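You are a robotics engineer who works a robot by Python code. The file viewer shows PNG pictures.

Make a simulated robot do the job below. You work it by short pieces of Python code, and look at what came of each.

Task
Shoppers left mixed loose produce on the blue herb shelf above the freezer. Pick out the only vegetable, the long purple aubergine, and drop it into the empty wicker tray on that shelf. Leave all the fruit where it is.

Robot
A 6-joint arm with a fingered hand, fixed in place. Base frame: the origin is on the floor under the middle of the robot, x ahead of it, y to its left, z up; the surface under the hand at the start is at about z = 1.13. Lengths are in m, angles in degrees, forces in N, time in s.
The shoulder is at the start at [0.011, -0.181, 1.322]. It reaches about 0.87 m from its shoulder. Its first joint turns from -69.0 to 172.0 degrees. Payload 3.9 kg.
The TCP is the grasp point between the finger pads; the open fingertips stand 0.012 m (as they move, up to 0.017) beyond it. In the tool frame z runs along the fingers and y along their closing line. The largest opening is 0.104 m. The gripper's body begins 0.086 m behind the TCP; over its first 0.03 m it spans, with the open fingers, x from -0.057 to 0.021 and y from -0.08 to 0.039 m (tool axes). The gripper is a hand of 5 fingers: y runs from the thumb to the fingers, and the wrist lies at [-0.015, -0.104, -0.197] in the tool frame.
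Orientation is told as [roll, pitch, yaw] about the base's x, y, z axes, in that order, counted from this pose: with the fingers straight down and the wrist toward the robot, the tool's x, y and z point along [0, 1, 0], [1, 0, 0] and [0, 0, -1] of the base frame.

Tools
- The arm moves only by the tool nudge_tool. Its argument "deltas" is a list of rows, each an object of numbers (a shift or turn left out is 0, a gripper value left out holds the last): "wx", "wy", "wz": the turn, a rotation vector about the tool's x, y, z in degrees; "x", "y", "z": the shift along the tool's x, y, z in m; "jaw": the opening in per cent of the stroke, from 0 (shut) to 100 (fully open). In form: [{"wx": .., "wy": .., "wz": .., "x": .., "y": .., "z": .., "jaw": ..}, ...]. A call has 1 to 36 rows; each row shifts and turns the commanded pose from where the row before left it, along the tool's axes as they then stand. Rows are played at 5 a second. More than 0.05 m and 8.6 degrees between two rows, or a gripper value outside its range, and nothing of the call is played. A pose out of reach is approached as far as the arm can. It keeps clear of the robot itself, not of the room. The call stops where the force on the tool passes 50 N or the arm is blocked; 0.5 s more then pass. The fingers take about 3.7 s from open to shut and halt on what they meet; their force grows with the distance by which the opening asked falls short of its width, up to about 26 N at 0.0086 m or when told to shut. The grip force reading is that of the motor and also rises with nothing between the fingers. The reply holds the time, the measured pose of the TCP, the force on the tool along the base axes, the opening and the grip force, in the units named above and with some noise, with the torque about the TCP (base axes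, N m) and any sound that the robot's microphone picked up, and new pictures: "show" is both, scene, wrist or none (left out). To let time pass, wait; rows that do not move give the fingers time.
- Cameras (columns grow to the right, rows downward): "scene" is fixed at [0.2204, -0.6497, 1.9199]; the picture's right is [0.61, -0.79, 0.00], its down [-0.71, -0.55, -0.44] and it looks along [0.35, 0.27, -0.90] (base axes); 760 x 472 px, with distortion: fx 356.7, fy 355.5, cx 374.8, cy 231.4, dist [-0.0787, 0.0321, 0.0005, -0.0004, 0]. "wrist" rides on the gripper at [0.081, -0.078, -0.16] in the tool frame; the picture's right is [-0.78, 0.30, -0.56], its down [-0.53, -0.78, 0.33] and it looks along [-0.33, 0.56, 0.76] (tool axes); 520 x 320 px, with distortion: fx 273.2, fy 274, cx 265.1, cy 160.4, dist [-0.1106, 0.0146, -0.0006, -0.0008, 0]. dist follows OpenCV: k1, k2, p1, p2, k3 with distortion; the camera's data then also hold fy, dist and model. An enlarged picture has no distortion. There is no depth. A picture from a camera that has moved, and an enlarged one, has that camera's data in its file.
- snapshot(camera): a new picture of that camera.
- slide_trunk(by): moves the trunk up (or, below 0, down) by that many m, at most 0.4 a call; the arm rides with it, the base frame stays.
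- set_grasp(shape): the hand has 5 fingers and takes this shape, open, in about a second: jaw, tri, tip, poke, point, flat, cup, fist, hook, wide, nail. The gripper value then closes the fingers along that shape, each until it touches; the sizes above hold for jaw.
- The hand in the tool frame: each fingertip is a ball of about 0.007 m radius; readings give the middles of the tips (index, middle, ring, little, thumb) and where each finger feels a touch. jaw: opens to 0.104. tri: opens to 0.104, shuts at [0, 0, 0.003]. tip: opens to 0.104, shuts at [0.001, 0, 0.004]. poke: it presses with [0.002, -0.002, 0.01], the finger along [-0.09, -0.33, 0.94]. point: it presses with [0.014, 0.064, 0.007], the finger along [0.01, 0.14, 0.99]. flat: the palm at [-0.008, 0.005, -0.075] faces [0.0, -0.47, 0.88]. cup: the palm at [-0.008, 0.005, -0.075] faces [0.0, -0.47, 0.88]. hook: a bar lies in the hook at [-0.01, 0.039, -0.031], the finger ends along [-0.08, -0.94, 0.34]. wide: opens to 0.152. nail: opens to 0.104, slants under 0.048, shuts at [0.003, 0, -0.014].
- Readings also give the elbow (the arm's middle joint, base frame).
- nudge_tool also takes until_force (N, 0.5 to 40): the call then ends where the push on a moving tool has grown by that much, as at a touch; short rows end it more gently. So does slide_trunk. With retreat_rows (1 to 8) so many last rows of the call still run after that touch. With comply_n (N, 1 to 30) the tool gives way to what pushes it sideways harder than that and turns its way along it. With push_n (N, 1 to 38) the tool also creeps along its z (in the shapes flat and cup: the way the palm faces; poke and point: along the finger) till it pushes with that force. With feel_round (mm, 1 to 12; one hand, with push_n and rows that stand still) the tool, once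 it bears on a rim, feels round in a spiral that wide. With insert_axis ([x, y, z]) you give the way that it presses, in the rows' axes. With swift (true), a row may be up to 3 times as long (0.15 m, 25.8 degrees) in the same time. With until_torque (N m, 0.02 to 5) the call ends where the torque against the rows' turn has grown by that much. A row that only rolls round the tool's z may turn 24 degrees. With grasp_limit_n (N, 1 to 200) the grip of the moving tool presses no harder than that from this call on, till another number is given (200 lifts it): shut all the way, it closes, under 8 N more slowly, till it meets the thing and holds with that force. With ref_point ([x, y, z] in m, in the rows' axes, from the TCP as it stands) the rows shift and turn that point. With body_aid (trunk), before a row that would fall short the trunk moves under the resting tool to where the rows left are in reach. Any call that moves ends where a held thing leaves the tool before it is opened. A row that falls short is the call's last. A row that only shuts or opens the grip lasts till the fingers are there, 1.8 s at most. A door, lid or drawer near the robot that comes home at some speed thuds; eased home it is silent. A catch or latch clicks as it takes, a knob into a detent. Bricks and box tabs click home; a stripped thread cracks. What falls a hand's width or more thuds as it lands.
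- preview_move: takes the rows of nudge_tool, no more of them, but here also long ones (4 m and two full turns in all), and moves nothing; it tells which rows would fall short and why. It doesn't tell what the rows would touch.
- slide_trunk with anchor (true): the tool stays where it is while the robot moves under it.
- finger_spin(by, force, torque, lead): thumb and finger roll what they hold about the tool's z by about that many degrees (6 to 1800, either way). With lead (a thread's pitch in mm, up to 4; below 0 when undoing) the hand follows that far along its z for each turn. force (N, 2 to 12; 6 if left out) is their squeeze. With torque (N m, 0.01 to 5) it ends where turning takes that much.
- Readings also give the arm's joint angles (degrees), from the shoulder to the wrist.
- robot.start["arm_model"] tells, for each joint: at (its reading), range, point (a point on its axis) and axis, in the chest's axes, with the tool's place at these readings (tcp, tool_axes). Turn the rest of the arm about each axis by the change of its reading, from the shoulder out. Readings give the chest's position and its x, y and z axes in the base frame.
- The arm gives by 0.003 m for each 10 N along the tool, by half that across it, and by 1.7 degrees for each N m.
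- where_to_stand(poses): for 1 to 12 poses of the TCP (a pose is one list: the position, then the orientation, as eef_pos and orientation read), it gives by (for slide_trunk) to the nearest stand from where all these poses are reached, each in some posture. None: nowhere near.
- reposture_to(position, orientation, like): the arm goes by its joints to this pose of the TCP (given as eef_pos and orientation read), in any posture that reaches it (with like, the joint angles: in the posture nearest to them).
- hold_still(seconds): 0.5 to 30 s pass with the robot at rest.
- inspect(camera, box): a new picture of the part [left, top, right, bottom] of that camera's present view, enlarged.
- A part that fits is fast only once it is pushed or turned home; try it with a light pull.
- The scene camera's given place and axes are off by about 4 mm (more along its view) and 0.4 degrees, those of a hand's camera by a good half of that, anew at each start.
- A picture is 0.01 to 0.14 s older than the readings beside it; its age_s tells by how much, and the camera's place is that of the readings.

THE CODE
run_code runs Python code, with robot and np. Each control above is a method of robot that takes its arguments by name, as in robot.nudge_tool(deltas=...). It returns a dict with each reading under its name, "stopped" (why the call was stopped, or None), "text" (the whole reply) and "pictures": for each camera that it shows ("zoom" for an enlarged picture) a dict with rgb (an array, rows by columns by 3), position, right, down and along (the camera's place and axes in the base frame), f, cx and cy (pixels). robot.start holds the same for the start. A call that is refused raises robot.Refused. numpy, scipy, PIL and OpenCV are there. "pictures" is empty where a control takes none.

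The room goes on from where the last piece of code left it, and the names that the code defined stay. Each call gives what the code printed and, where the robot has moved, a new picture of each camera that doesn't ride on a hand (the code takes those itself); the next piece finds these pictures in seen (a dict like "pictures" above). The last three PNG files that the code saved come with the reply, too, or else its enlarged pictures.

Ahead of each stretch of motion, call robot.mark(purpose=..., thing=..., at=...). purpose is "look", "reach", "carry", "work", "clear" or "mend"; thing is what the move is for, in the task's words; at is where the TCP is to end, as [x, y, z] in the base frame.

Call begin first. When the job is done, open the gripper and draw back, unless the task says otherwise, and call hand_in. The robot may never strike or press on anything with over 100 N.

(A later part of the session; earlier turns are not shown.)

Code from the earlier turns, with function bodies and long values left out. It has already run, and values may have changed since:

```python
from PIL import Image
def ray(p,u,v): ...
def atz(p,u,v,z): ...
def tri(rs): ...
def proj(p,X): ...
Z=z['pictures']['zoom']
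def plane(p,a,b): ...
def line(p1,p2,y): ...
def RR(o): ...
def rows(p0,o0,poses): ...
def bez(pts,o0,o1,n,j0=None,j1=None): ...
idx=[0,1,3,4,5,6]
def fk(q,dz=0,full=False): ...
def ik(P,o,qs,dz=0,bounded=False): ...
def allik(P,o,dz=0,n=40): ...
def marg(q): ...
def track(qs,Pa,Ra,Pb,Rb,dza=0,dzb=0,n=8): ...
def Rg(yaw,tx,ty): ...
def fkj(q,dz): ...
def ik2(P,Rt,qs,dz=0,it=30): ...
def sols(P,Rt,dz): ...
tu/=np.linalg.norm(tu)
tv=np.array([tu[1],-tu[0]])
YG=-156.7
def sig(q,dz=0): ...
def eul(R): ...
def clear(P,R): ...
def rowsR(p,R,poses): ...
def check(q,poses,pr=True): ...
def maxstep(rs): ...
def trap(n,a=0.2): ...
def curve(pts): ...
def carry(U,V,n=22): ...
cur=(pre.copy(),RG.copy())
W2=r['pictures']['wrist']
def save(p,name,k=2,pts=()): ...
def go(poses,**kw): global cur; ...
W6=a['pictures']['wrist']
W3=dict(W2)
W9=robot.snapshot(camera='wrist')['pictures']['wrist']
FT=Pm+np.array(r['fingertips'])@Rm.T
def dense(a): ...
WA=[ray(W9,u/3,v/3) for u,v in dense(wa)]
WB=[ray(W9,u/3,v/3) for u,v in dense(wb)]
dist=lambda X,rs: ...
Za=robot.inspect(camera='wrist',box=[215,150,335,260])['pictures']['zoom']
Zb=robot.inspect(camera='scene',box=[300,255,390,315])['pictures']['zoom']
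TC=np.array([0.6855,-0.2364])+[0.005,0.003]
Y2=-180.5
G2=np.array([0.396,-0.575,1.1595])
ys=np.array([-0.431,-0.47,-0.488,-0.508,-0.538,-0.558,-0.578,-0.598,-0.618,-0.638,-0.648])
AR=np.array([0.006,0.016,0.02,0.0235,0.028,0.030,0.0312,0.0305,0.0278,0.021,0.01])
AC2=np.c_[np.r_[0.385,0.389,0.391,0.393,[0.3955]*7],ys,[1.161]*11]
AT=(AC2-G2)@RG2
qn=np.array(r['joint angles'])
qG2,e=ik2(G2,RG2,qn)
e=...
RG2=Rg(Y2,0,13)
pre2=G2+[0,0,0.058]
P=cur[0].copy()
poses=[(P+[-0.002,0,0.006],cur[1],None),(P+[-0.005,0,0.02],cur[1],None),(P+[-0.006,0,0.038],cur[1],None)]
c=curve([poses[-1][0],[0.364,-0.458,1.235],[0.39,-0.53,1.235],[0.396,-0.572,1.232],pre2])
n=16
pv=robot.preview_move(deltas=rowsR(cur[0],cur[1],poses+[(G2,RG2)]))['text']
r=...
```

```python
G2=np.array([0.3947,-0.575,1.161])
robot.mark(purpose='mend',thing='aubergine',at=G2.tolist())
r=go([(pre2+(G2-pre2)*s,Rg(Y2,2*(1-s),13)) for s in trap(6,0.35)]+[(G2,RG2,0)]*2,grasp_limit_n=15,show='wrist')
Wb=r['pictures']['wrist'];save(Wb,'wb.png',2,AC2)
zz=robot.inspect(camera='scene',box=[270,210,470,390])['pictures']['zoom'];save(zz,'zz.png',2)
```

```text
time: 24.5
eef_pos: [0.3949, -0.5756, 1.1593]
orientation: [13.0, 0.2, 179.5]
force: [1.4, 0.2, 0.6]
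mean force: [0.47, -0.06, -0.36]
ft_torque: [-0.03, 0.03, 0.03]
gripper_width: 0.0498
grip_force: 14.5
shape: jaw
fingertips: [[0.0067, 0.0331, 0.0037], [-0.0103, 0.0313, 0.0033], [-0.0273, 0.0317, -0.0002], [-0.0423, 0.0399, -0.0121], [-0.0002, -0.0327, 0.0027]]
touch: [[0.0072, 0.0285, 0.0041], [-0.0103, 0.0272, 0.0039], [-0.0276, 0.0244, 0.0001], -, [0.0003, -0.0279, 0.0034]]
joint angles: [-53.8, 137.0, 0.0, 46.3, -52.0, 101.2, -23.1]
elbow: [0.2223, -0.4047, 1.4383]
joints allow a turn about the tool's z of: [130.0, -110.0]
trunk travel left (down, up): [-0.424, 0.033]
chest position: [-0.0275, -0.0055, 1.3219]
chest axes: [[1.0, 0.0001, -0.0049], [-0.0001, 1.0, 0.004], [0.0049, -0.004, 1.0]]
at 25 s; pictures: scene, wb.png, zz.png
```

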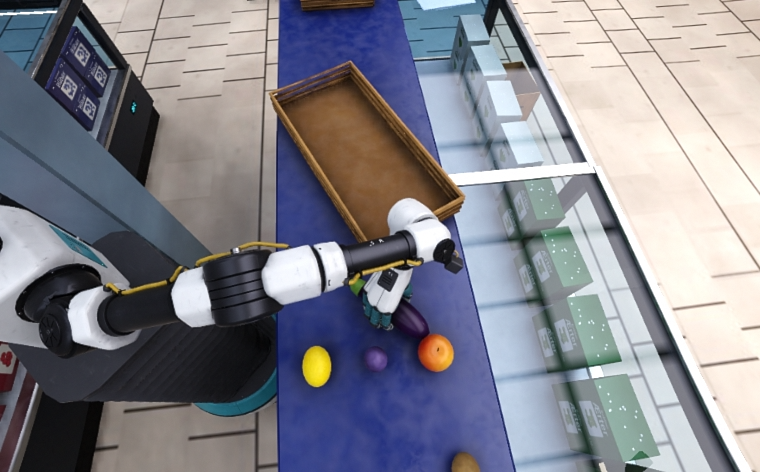

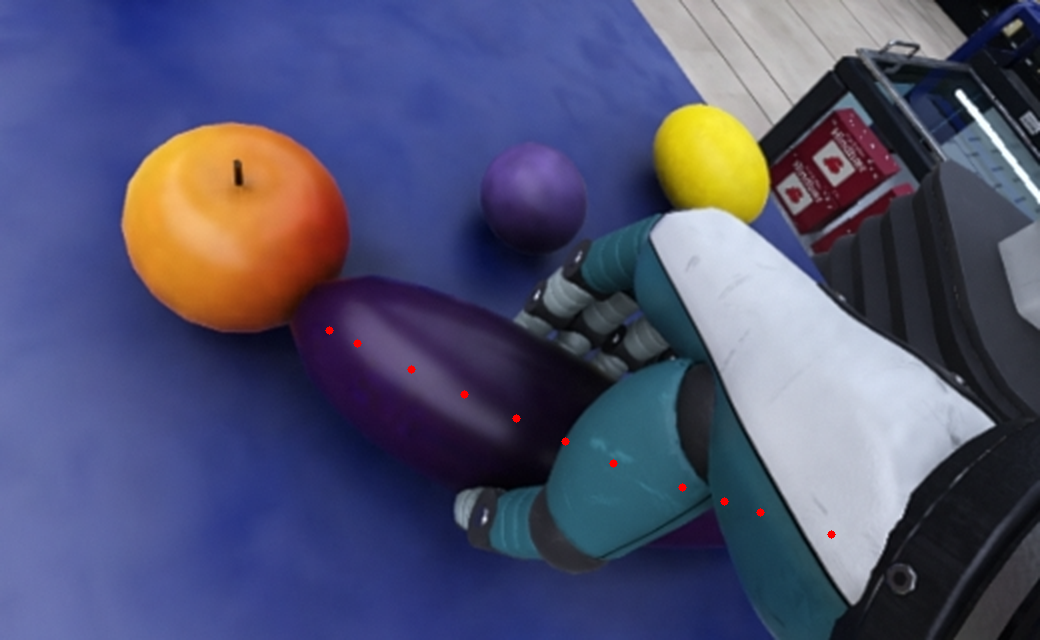

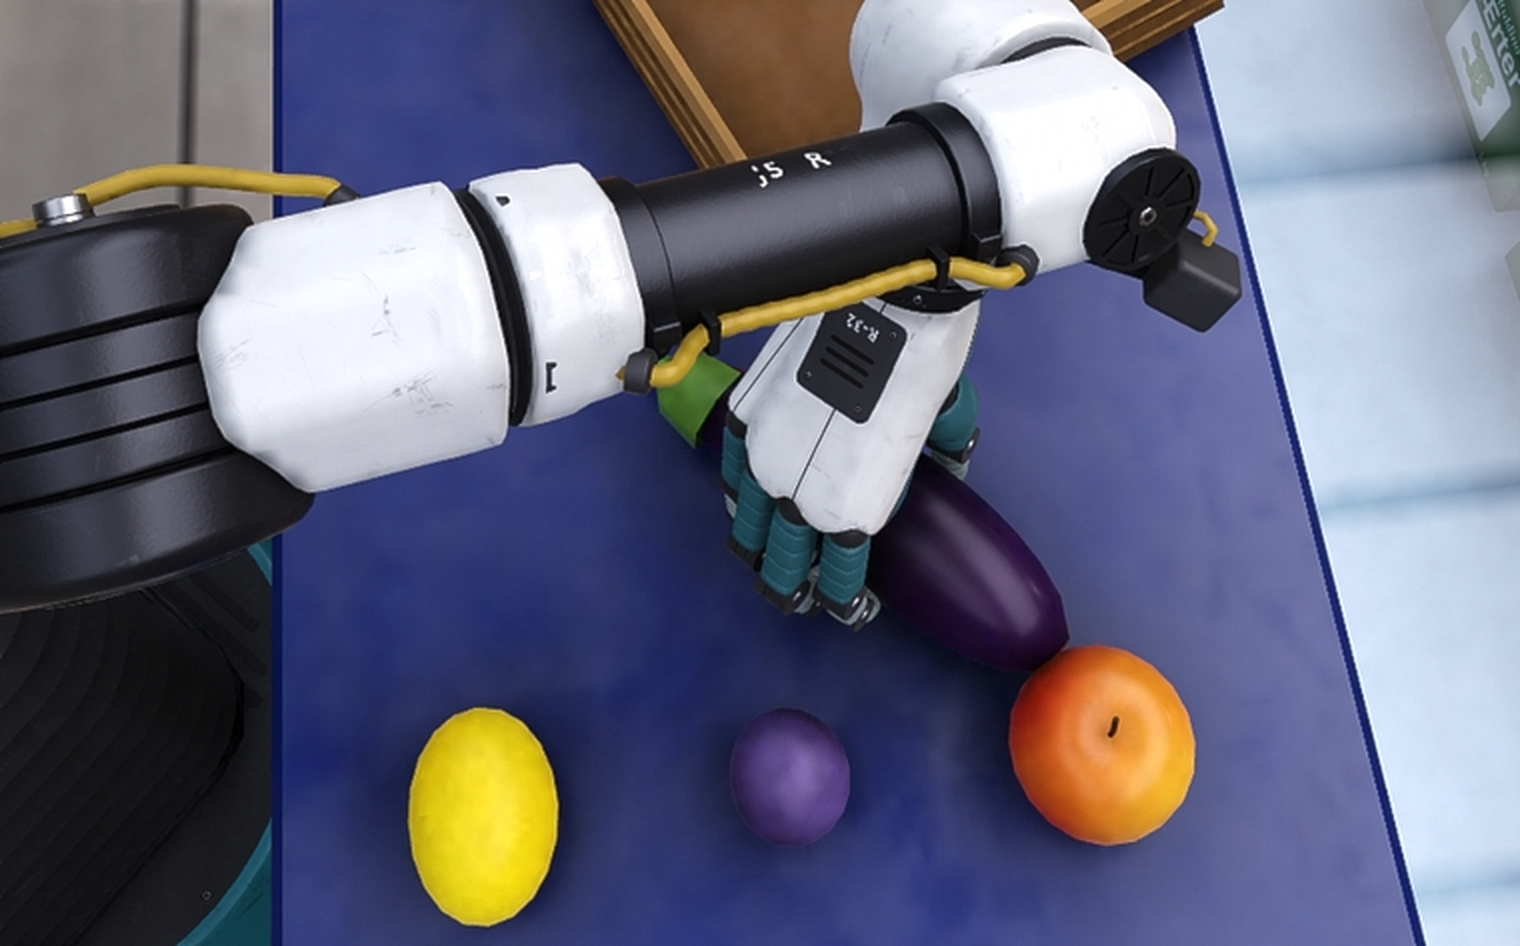

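```python
Pl=np.array([0.618,-0.325,1.178]);RP=Rg(-35,5,28)
robot.mark(purpose='carry',thing='aubergine',at=Pl.tolist())
U2=G2+[0,0.022,0.055];RU2=Rg(Y2,1,14)
c=curve([G2,G2+[0,0.014,0.012],U2])
r=go([(c(s),Rg(Y2,s,13+s)) for s in trap(7,0.4)],show='wrist')
Wc=r['pictures']['wrist'];save(Wc,'wc.png',2)
zz=robot.inspect(camera='scene',box=[270,210,470,390])['pictures']['zoom'];save(zz,'zz.png',2)
```

```text
time: 26.4
eef_pos: [0.3943, -0.5543, 1.2145]
orientation: [14.0, 0.9, 179.5]
force: [-0.7, 0.0, -2.9]
ft_torque: [-0.01, 0.0, 0.0]
gripper_width: 0.0491
grip_force: 15.1
shape: jaw
fingertips: [[0.0067, 0.0331, 0.0037], [-0.0103, 0.0313, 0.0033], [-0.0273, 0.0306, 0.0001], [-0.0423, 0.0377, -0.0117], [-0.0002, -0.0327, 0.0027]]
touch: [[0.0078, 0.0284, 0.004], [-0.0107, 0.0268, 0.0045], [-0.0275, 0.0256, -0.0004], -, [0.0001, -0.0284, 0.0026]]
joint angles: [-45.4, 138.9, 0.0, 50.9, -54.2, 105.6, -20.5]
elbow: [0.2121, -0.3969, 1.477]
joints allow a turn about the tool's z of: [130.0, -120.0]
trunk travel left (down, up): [-0.424, 0.033]
chest position: [-0.0274, -0.0058, 1.3219]
chest axes: [[1.0, 0.0, -0.005], [0.0, 1.0, 0.0043], [0.005, -0.0043, 1.0]]
at 26 s; pictures: scene, wc.png, zz.png
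```

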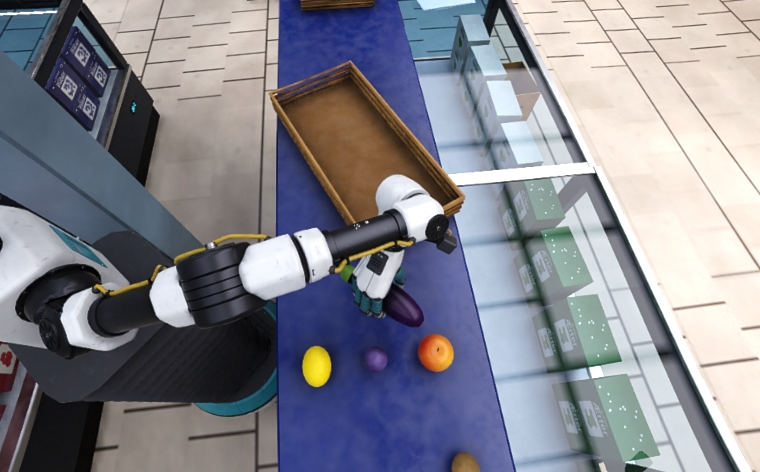

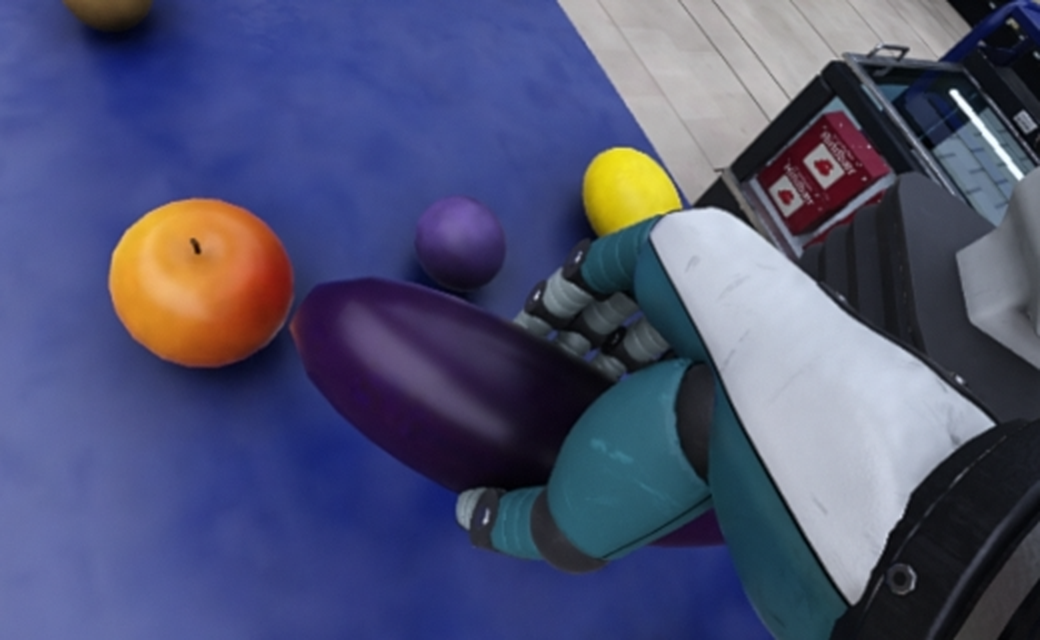

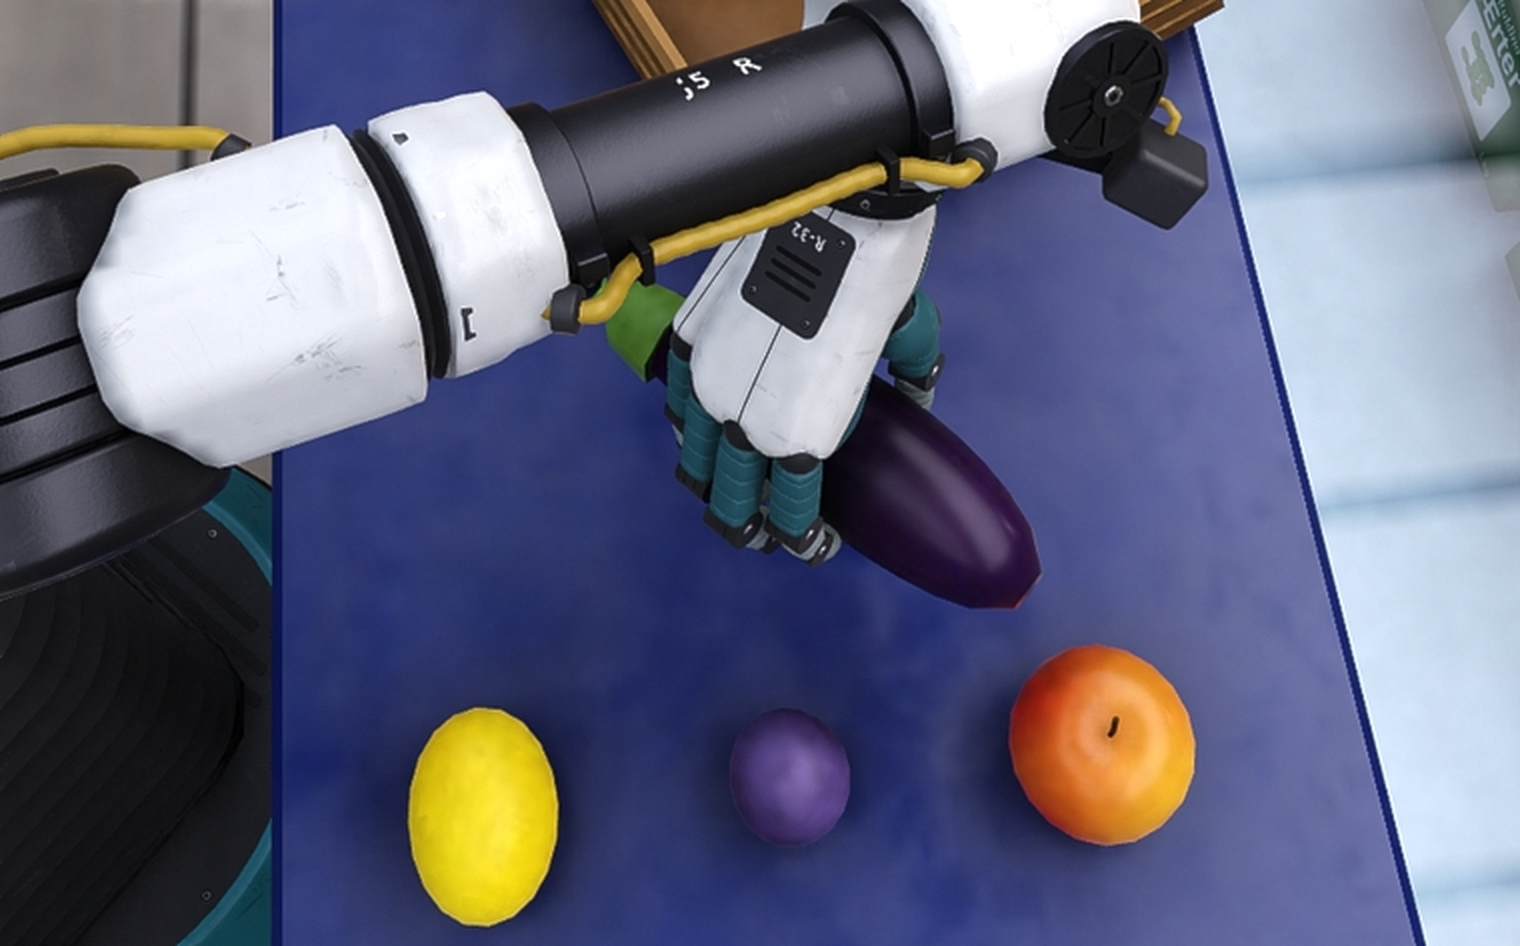

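```python
AT=(AC2-[0.001,0,0.002]-np.array([0.3949,-0.5756,1.1593]))@RG2
V=Pl+[0,0,0.075]
c=curve([U2,[0.40,-0.55,1.29],[0.57,-0.52,1.285],[V[0],V[1]-0.025,1.29],V])
pc=[(c(s),Rg(Y2+(-35-Y2)*s,1+4*s+4*np.sin(np.pi*s),14+14*s)) for s in trap(25)]
qn=np.array(r['joint angles']);check(qn,pc[::2])
def rimclear(P,R):
    X=P+AT@R.T;a=(X[:,:2]-TC)@tu;b=(X[:,:2]-TC)@tv
    da=np.abs(a)-0.279;db=np.abs(b)-0.128
    dh=np.where((da<0)&(db<0),-np.maximum(da,db),np.hypot(np.maximum(da,0),np.maximum(db,0)))
    return (np.hypot(np.maximum(dh-0.006,0),np.maximum(X[:,2]-1.195,0))-AR).min()
cl=[rimclear(*x) for x in pc+[(Pl,RP)]];print(np.round(cl,3),maxstep(rowsR(*cur,pc)))
pv=robot.preview_move(deltas=rowsR(*cur,pc+[(Pl+[0,0,0.035],RP),(Pl,RP),(Pl-[0,0,0.008],RP)]))['text'];print(pv)
if 'every row' in pv and min(cl[:-1])>0.02:
    r=go(pc,show='wrist');Wd=r['pictures']['wrist'];save(Wd,'wd.png',2)
    zz=robot.inspect(camera='scene',box=[270,70,490,280])['pictures']['zoom'];save(zz,'zz.png',2,np.array(r['eef_pos'])+AT@RR(r['orientation']).T-[0.006,0.003,0])
```

```text
1 [ 0.395 -0.553  1.218] [  14.    1. -180.] [-45. 139.  51. -55. 105. -21.] m 8.3 s -0.25 
2 [ 0.399 -0.552  1.232] [  15.    2. -174.] [-42. 139.  54. -58. 103. -24.] m 7.7 s -0.26 
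3 [ 0.419 -0.545  1.252] [  16.    3. -162.] [-38. 142.  58. -61.  99. -31.] m 5.4 s -0.28 
4 [ 0.449 -0.532  1.267] [  17.    4. -148.] [-35. 144.  61. -63.  91. -39.] m 2.6 s -0.3 
5 [ 0.48  -0.515  1.275] [  19.    6. -133.] [-33. 146.  65. -64.  83. -47.] m 0.5 s -0.31 
6 [ 0.51  -0.494  1.279] [  20.    7. -119.] [-31. 148.  68. -64.  73. -56.] m -0.8 s -0.31 
7 [ 0.537 -0.469  1.281] [  21.    7. -104.] [-30. 149.  71. -63.  64. -65.] m -1.6 s -0.31 
8 [ 0.562 -0.442  1.282] [ 23.   7. -90.] [-29. 149.  73. -61.  55. -76.] m -1.7 s -0.29 
9 [ 0.583 -0.412  1.28 ] [ 24.   7. -75.] [-29. 148.  75. -57.  45. -89.] m -1.4 s -0.27 
10 [ 0.601 -0.381  1.276] [ 26.   6. -60.] [ -30.  148.   76.  -49.   36. -105.] m -0.7 s -0.25 
11 [ 0.613 -0.349  1.268] [ 27.   6. -47.] [ -32.  147.   77.  -36.   29. -126.] m 0.4 s -0.23 
12 [ 0.618 -0.33   1.258] [ 28.   5. -38.] [ -34.  146.   79.  -25.   25. -143.] m 1.4 s -0.22 
13 [ 0.618 -0.325  1.253] [ 28.   5. -35.] [ -35.  145.   79.  -21.   24. -150.] m 2.0 s -0.22 
[0.06  0.063 0.067 0.07  0.07  0.068 0.064 0.061 0.058 0.055 0.054 0.053
 0.053 0.052 0.051 0.049 0.047 0.045 0.042 0.037 0.032 0.028 0.026 0.025
 0.025 0.018] (np.float64(0.01831325565522768), np.float64(7.306489211800801))
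would fall short: row 10, 11, 12, 14 (row 10: joint 2 at its end (1 is at the shoulder); short by 0.01 m and 4.0 degrees; another posture of the arm reaches the last pose; with body_aid the robot looks for a place from which the rows are in reach)
fingertips at the last pose, as now bent (base frame): [[0.649, -0.338, 1.167], [0.639, -0.35, 1.159], [0.628, -0.363, 1.155], [0.624, -0.382, 1.158], [0.592, -0.305, 1.171]]
at 26 s; pictures: scene
```

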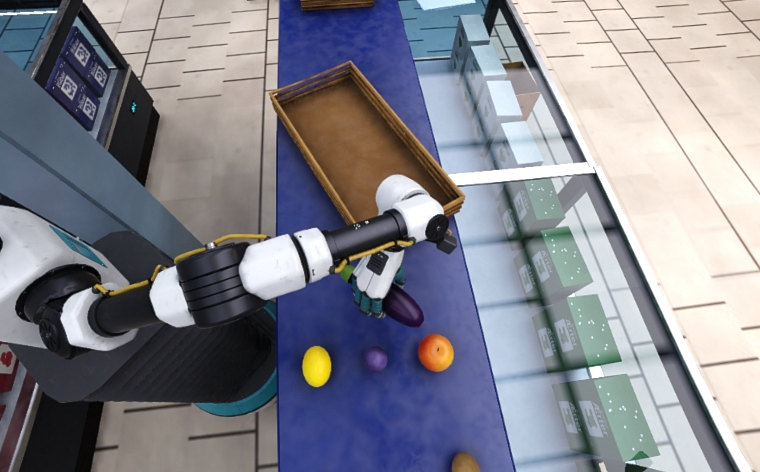

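```python
c=curve([U2,[0.40,-0.55,1.285],[0.54,-0.52,1.28],[V[0],V[1]-0.025,1.29],V])
pc=[(c(s-0.06*np.sin(np.pi*s)),Rg(Y2+(-35-Y2)*s,1+4*s+4*np.sin(np.pi*s),14+14*s)) for s in trap(25)]
check(qn,pc[::2])
cl=[rimclear(*x) for x in pc+[(Pl,RP)]];print(np.round(cl,3),maxstep(rowsR(*cur,pc)))
pv=robot.preview_move(deltas=rowsR(*cur,pc+[(Pl+[0,0,0.035],RP),(Pl,RP),(Pl-[0,0,0.008],RP)]))['text'];print(pv)
if 'every row' in pv and min(cl[:-1])>0.02:
    robot.mark(purpose='carry',thing='aubergine',at=Pl.tolist())
    r=go(pc,show='wrist');Wd=r['pictures']['wrist'];save(Wd,'wd.png',2)
    zz=robot.inspect(camera='scene',box=[270,70,490,280])['pictures']['zoom'];save(zz,'zz.png',2,np.array(r['eef_pos'])+AT@RR(r['orientation']).T-[0.006,0.003,0])
```

```text
1 [ 0.395 -0.553  1.217] [  14.    1. -180.] [-46. 139.  51. -55. 105. -21.] m 8.3 s -0.25 
2 [ 0.398 -0.552  1.229] [  15.    2. -174.] [-42. 139.  54. -58. 103. -24.] m 8.0 s -0.26 
3 [ 0.411 -0.547  1.247] [  16.    3. -162.] [-37. 140.  60. -62.  98. -30.] m 6.6 s -0.29 
4 [ 0.436 -0.536  1.261] [  17.    4. -148.] [-33. 142.  65. -66.  91. -38.] m 4.7 s -0.31 
5 [ 0.462 -0.521  1.269] [  19.    6. -133.] [-30. 144.  70. -68.  82. -45.] m 3.3 s -0.32 
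6 [ 0.489 -0.502  1.275] [  20.    7. -119.] [-27. 145.  73. -68.  74. -54.] m 2.3 s -0.32 
7 [ 0.516 -0.479  1.278] [  21.    7. -104.] [-26. 145.  76. -68.  64. -63.] m 1.7 s -0.31 
8 [ 0.542 -0.452  1.279] [ 23.   7. -90.] [-26. 146.  77. -66.  55. -74.] m 1.4 s -0.3 
9 [ 0.568 -0.422  1.279] [ 24.   7. -75.] [-27. 146.  77. -61.  46. -87.] m 1.2 s -0.27 
10 [ 0.591 -0.388  1.276] [ 26.   6. -60.] [ -29.  146.   77.  -51.   37. -105.] m 1.2 s -0.25 
11 [ 0.609 -0.353  1.269] [ 27.   6. -47.] [ -32.  146.   78.  -37.   29. -126.] m 1.3 s -0.23 
12 [ 0.617 -0.331  1.259] [ 28.   5. -38.] [ -34.  145.   79.  -25.   25. -143.] m 1.5 s -0.22 
13 [ 0.618 -0.325  1.253] [ 28.   5. -35.] [ -35.  145.   79.  -21.   24. -150.] m 2.0 s -0.22 
[0.06  0.063 0.067 0.071 0.073 0.072 0.069 0.065 0.061 0.057 0.054 0.052
 0.05  0.049 0.048 0.047 0.046 0.044 0.041 0.037 0.032 0.028 0.026 0.025
 0.025 0.018] (np.float64(0.021014871976354405), np.float64(7.306489211800801))
every row is in reach
fingertips at the last pose, as now bent (base frame): [[0.649, -0.339, 1.167], [0.639, -0.35, 1.159], [0.629, -0.363, 1.154], [0.624, -0.382, 1.158], [0.592, -0.305, 1.17]]
time: 31.9
eef_pos: [0.6185, -0.3247, 1.2523]
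orientation: [28.0, 5.2, -35.2]
force: [-0.6, 0.2, -1.8]
ft_torque: [0.04, -0.02, 0.01]
gripper_width: 0.0496
grip_force: 14.6
shape: jaw
fingertips: [[0.0067, 0.0331, 0.0037], [-0.0103, 0.0313, 0.0033], [-0.0273, 0.0306, 0.0001], [-0.0425, 0.0373, -0.012], [-0.0002, -0.0327, 0.0027]]
touch: [[0.0063, 0.0277, 0.0035], [-0.0108, 0.0272, 0.0042], [-0.0267, 0.0265, 0.0006], -, [-0.0001, -0.0283, 0.0025]]
joint angles: [-34.2, 145.6, 0.0, 79.6, -21.3, 23.9, -148.2]
elbow: [0.1919, -0.367, 1.5313]
joints allow a turn about the tool's z of: [0.0, -10.0]
trunk travel left (down, up): [-0.424, 0.033]
chest position: [-0.0263, -0.0052, 1.3221]
chest axes: [[1.0, 0.0, -0.0052], [0.0, 1.0, 0.0035], [0.0052, -0.0035, 1.0]]
at 32 s; pictures: scene, wd.png, zz.png
```

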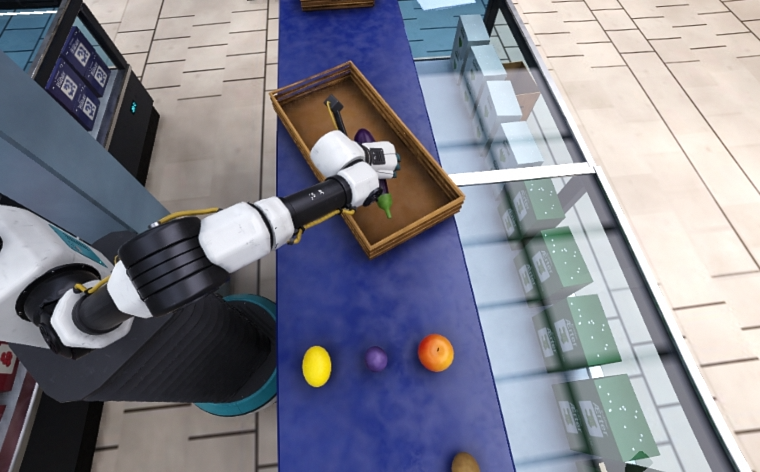

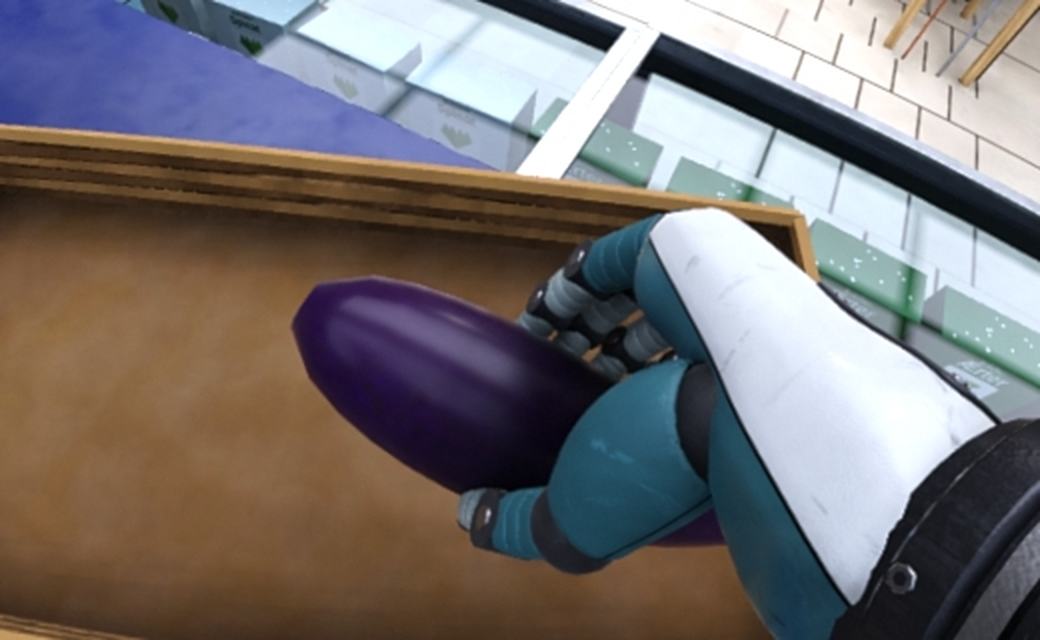

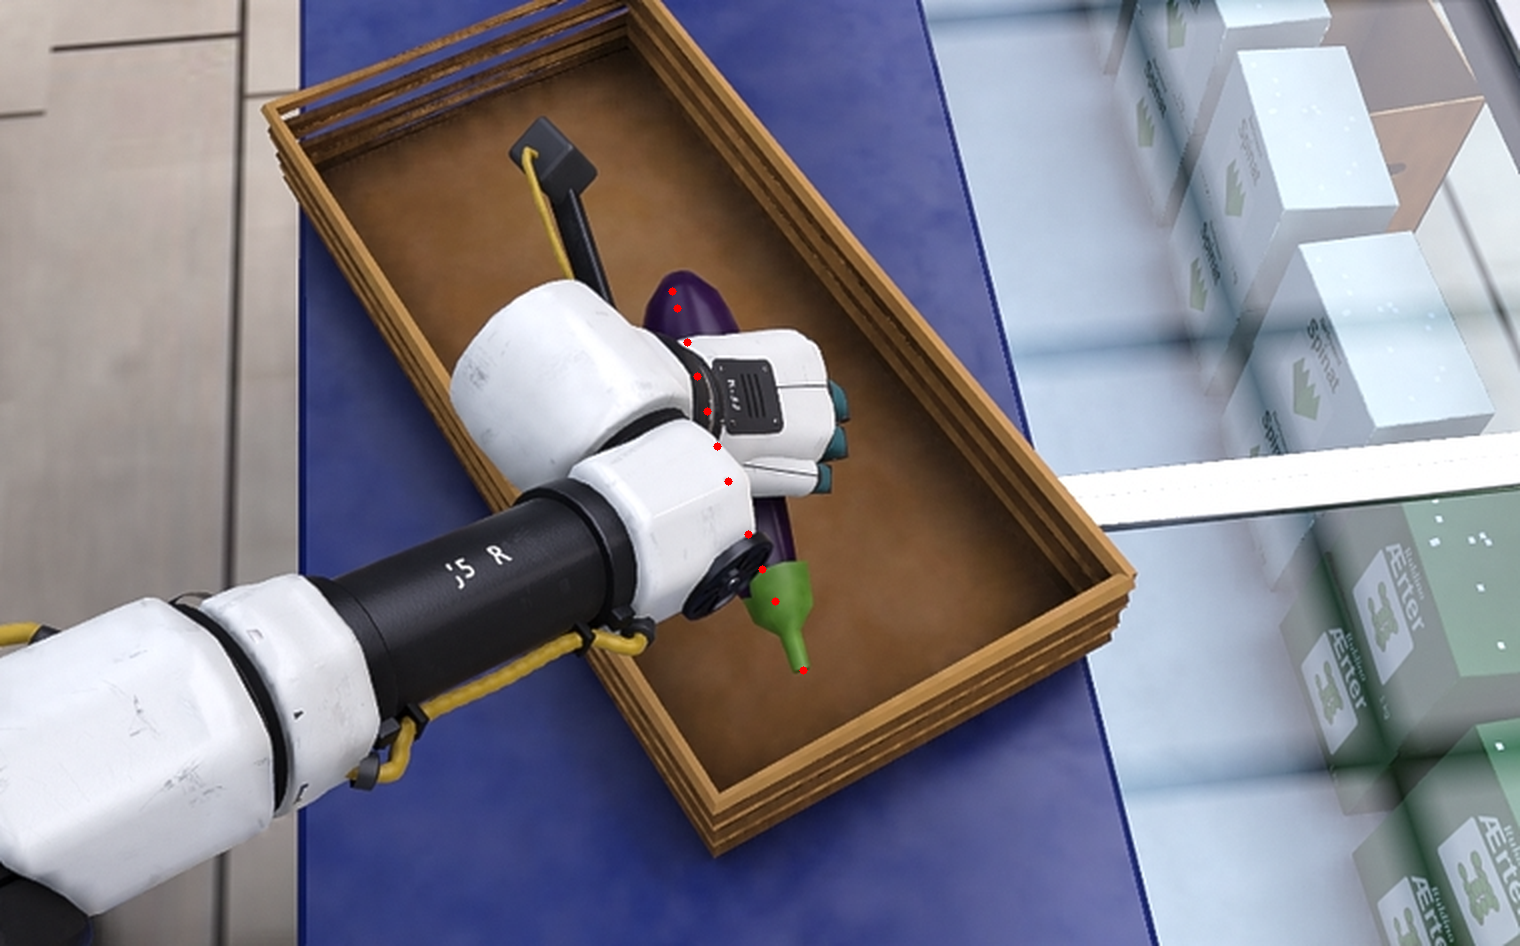

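```python
Pl=np.array([0.619,-0.326,1.170]);RP=Rg(-35,5,25.5)
pd=[(V+(Pl-V)*s,Rg(-35,5,28-2.5*s)) for s in trap(9,0.25)]
print(((Pl+AT@RP.T)[:,2]-AR).round(3),rimclear(Pl,RP))
pv=robot.preview_move(deltas=rowsR(*cur,pd))['text'];print(pv)
if 'every row' in pv:
    robot.mark(purpose='carry',thing='aubergine',at=Pl.tolist())
    r=go(pd,until_force=3,show='wrist');save(r['pictures']['wrist'],'wd.png',2)
    zz=robot.inspect(camera='scene',box=[270,70,490,280])['pictures']['zoom'];save(zz,'zz.png',2)
```

```text
[1.131 1.13  1.13  1.131 1.134 1.136 1.139 1.144 1.151 1.162 1.175] 0.015524521122670177
every row is in reach
fingertips at the last pose, as now bent (base frame): [[0.65, -0.34, 1.166], [0.64, -0.351, 1.159], [0.629, -0.364, 1.155], [0.624, -0.383, 1.16], [0.593, -0.307, 1.17]]
time: 35.8
eef_pos: [0.6199, -0.3254, 1.1692]
orientation: [25.4, 5.0, -35.2]
force: [0.8, 0.1, -1.1]
ft_torque: [-0.07, 0.04, 0.03]
gripper_width: 0.0493
grip_force: 15.0
shape: jaw
fingertips: [[0.0067, 0.0331, 0.0037], [-0.0103, 0.0313, 0.0033], [-0.0264, 0.0308, -0.0005], [-0.0424, 0.0359, -0.0122], [-0.0002, -0.0327, 0.0027]]
touch: [[0.0058, 0.0275, 0.0036], [-0.011, 0.0275, 0.0053], [-0.0275, 0.0246, -0.0005], -, [-0.0001, -0.0274, 0.0028]]
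joint angles: [-42.7, 145.5, 0.0, 81.2, -22.7, 15.0, -148.3]
elbow: [0.2166, -0.3676, 1.5018]
joints allow a turn about the tool's z of: [0.0, 0.0]
trunk travel left (down, up): [-0.424, 0.033]
chest position: [-0.0262, -0.0048, 1.3221]
chest axes: [[1.0, 0.0001, -0.0052], [-0.0001, 1.0, 0.0033], [0.0052, -0.0033, 1.0]]
at 36 s; pictures: scene, wd.png, zz.png
```

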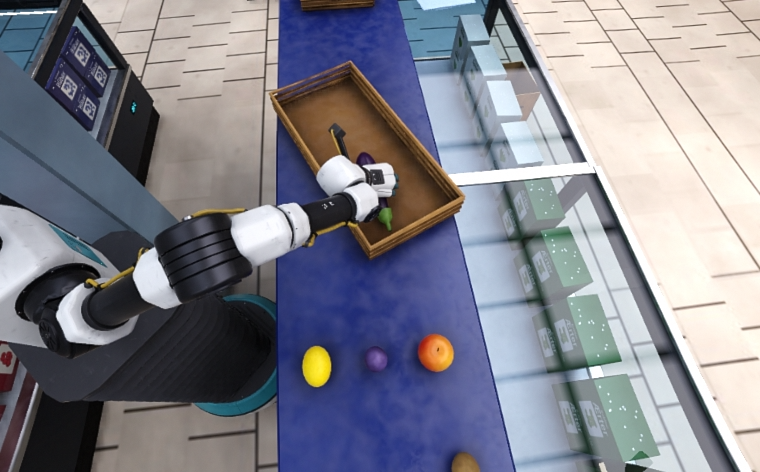

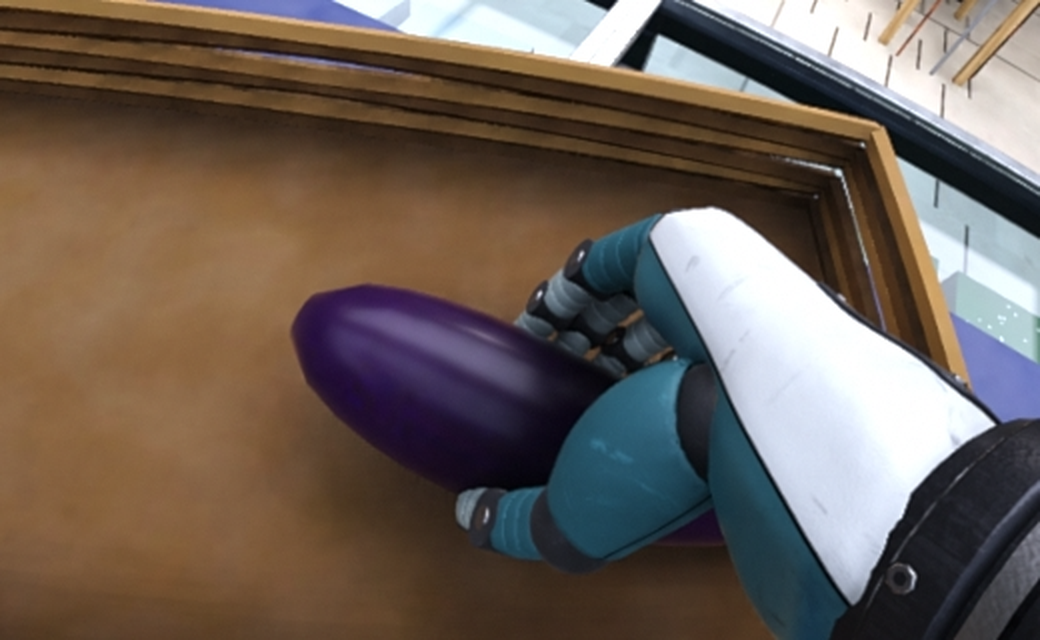

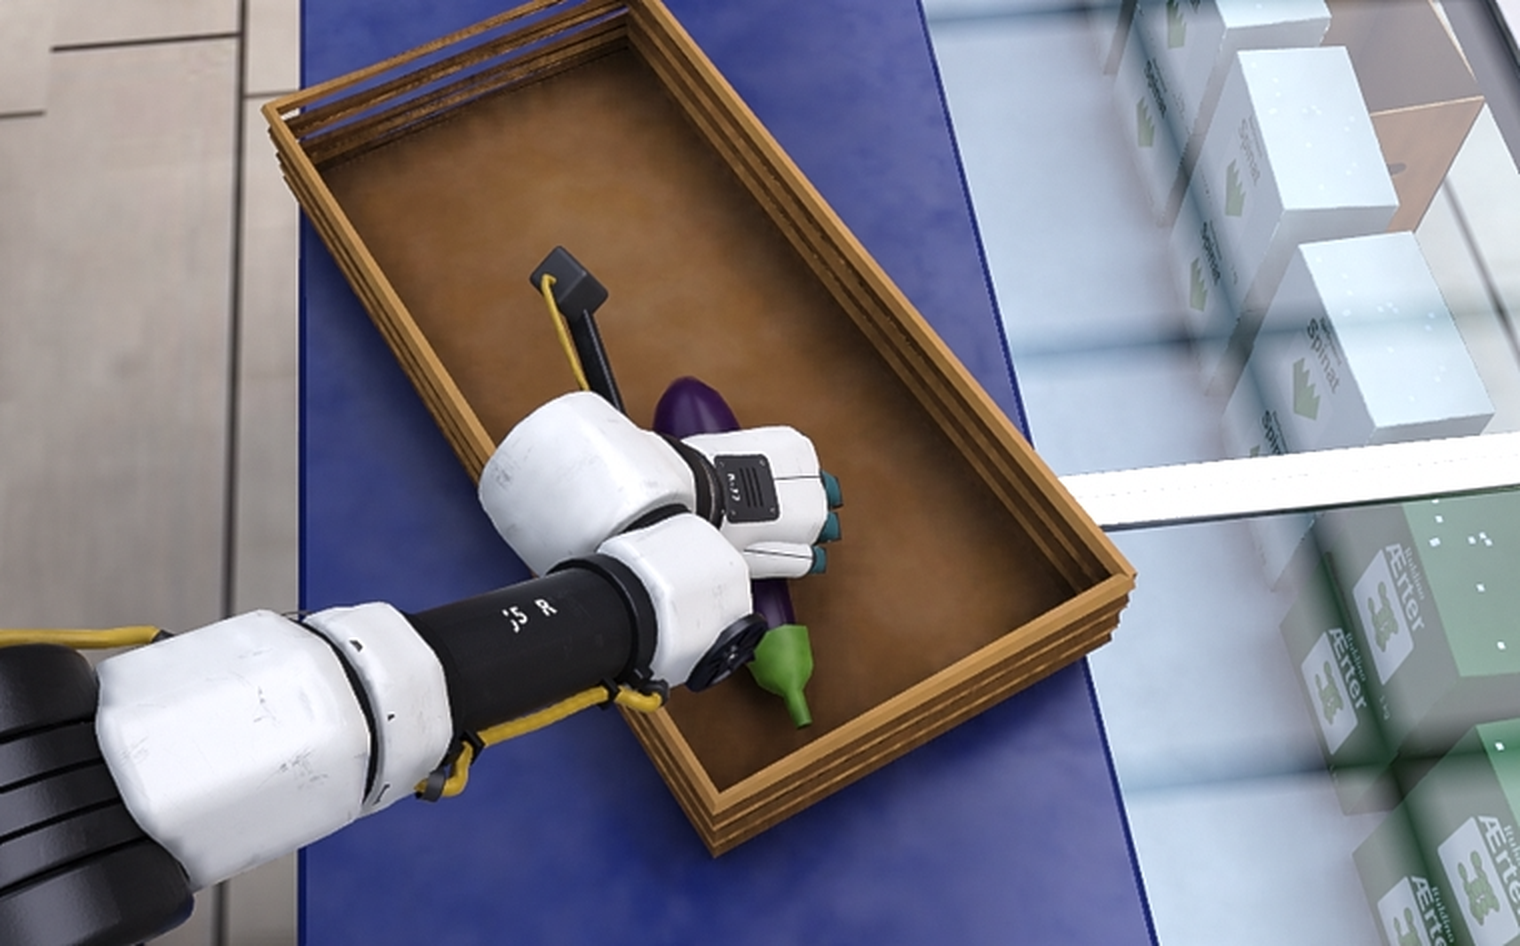

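```python
E=Pl+[-0.10,-0.02,0.17]
c=curve([Pl,Pl+[0,0,0.07],Pl+[-0.01,-0.005,0.14],E])
pr=[(c(s),RP) for s in trap(10,0.35)]
pv=robot.preview_move(deltas=rowsR(*cur,pr))['text'];print(pv)
if 'every row' in pv:
    robot.mark(purpose='clear',thing='aubergine',at=E.tolist())
    r=go([(Pl,RP,90)])
    if r['gripper_width']>0.08: r=go(pr,show='wrist');save(r['pictures']['wrist'],'wd.png',2)
    zz=robot.inspect(camera='scene',box=[250,50,490,400])['pictures']['zoom'];save(zz,'zz.png',2)
    zf=robot.inspect(camera='scene',box=[280,250,470,400])['pictures']['zoom']
    Image.fromarray(np.hstack([Z['rgb'],zf['rgb']])).save('cmp.png')
```

```text
every row is in reach
fingertips at the last pose, as now bent (base frame): [[0.55, -0.36, 1.336], [0.54, -0.371, 1.329], [0.53, -0.384, 1.326], [0.523, -0.402, 1.33], [0.493, -0.327, 1.34]]
time: 37.2
eef_pos: [0.6186, -0.3262, 1.1685]
orientation: [25.4, 5.0, -35.2]
force: [0.7, 0.2, 0.6]
mean force: [-0.03, 0.14, -0.35]
ft_torque: [0.0, -0.01, 0.02]
gripper_width: 0.0964
grip_force: 0.0
shape: jaw
fingertips: [[0.0065, 0.0538, 0.0032], [-0.0114, 0.0538, 0.0046], [-0.0268, 0.0542, -0.0003], [-0.0436, 0.0534, -0.0175], [0.0005, -0.0553, 0.003]]
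joint angles: [-42.8, 145.5, 0.0, 81.4, -22.6, 14.8, -148.4]
elbow: [0.2177, -0.3677, 1.4984]
joints allow a turn about the tool's z of: [0.0, 0.0]
trunk travel left (down, up): [-0.424, 0.033]
chest position: [-0.0266, -0.0049, 1.3221]
chest axes: [[1.0, 0.0, -0.0049], [0.0, 1.0, 0.0034], [0.0049, -0.0034, 1.0]]
time: 39.7
eef_pos: [0.5183, -0.3474, 1.3391]
orientation: [25.6, 5.0, -35.1]
force: [0.0, 0.0, -0.7]
ft_torque: [-0.01, 0.0, -0.03]
gripper_width: 0.0964
grip_force: 0.1
shape: jaw
fingertips: [[0.0065, 0.0538, 0.0032], [-0.0114, 0.0538, 0.0046], [-0.0268, 0.0542, -0.0003], [-0.0436, 0.0534, -0.0175], [0.0005, -0.0553, 0.003]]
joint angles: [-10.6, 136.8, 0.0, 88.6, -44.8, 40.6, -135.2]
elbow: [0.0875, -0.4067, 1.5524]
joints allow a turn about the tool's z of: [20.0, -20.0]
trunk travel left (down, up): [-0.424, 0.033]
chest position: [-0.028, -0.0047, 1.3207]
chest axes: [[1.0, 0.0, -0.0041], [0.0, 1.0, 0.0035], [0.0041, -0.0035, 1.0]]
at 40 s; pictures: scene, wd.png, zz.png, cmp.png
```

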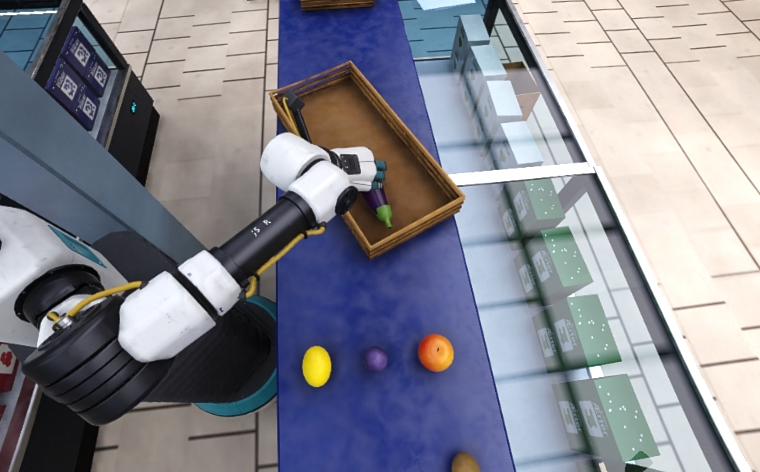

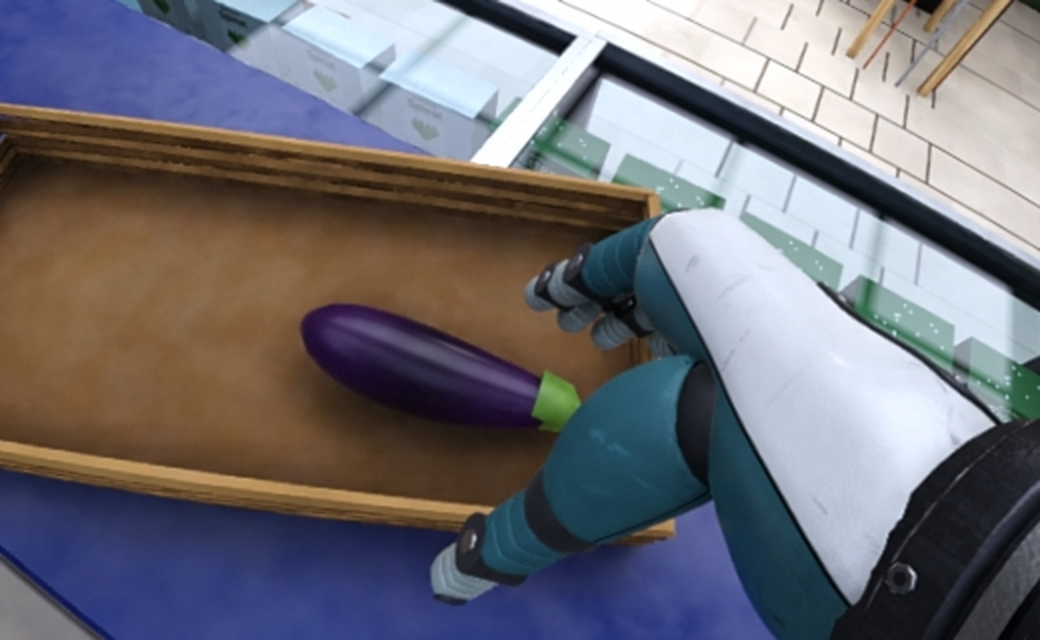

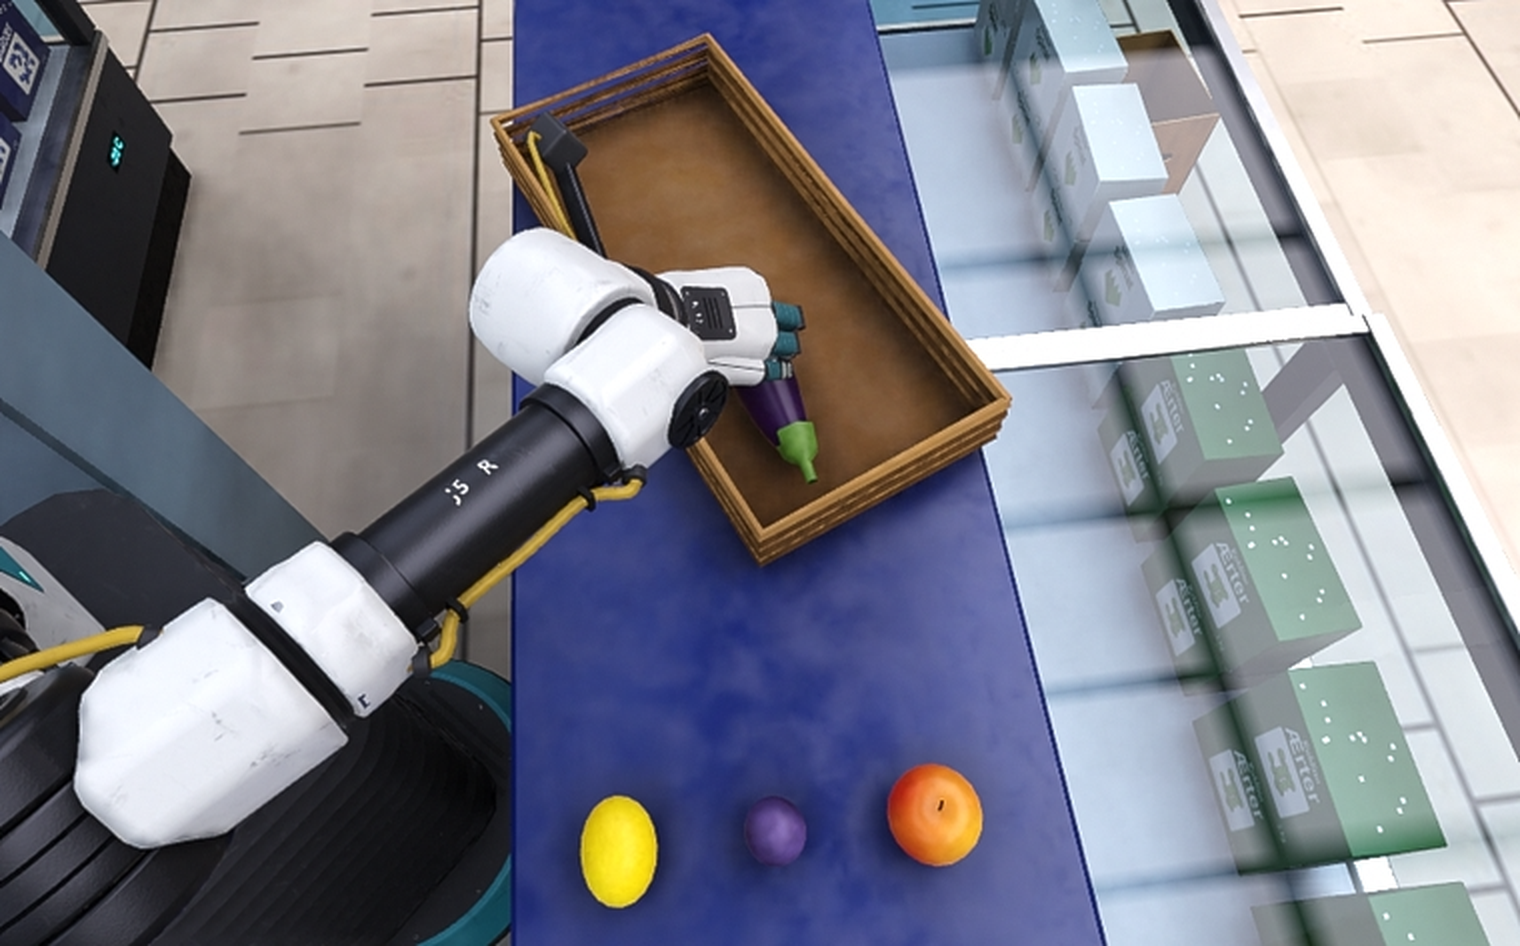

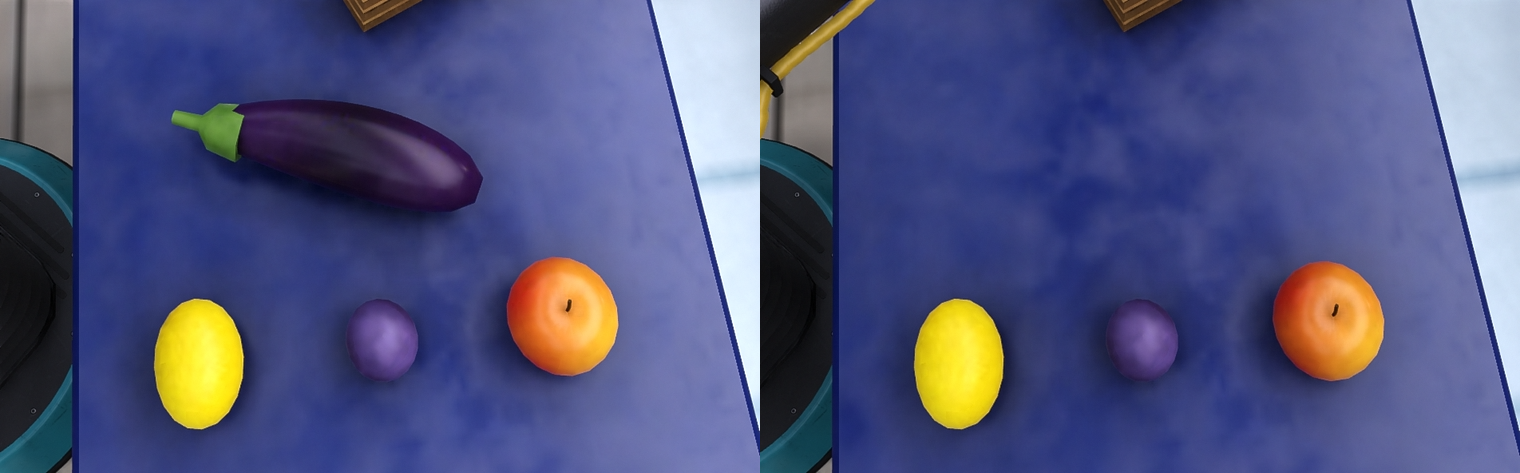

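Request:
hand_in()

```text
Handed in.
```

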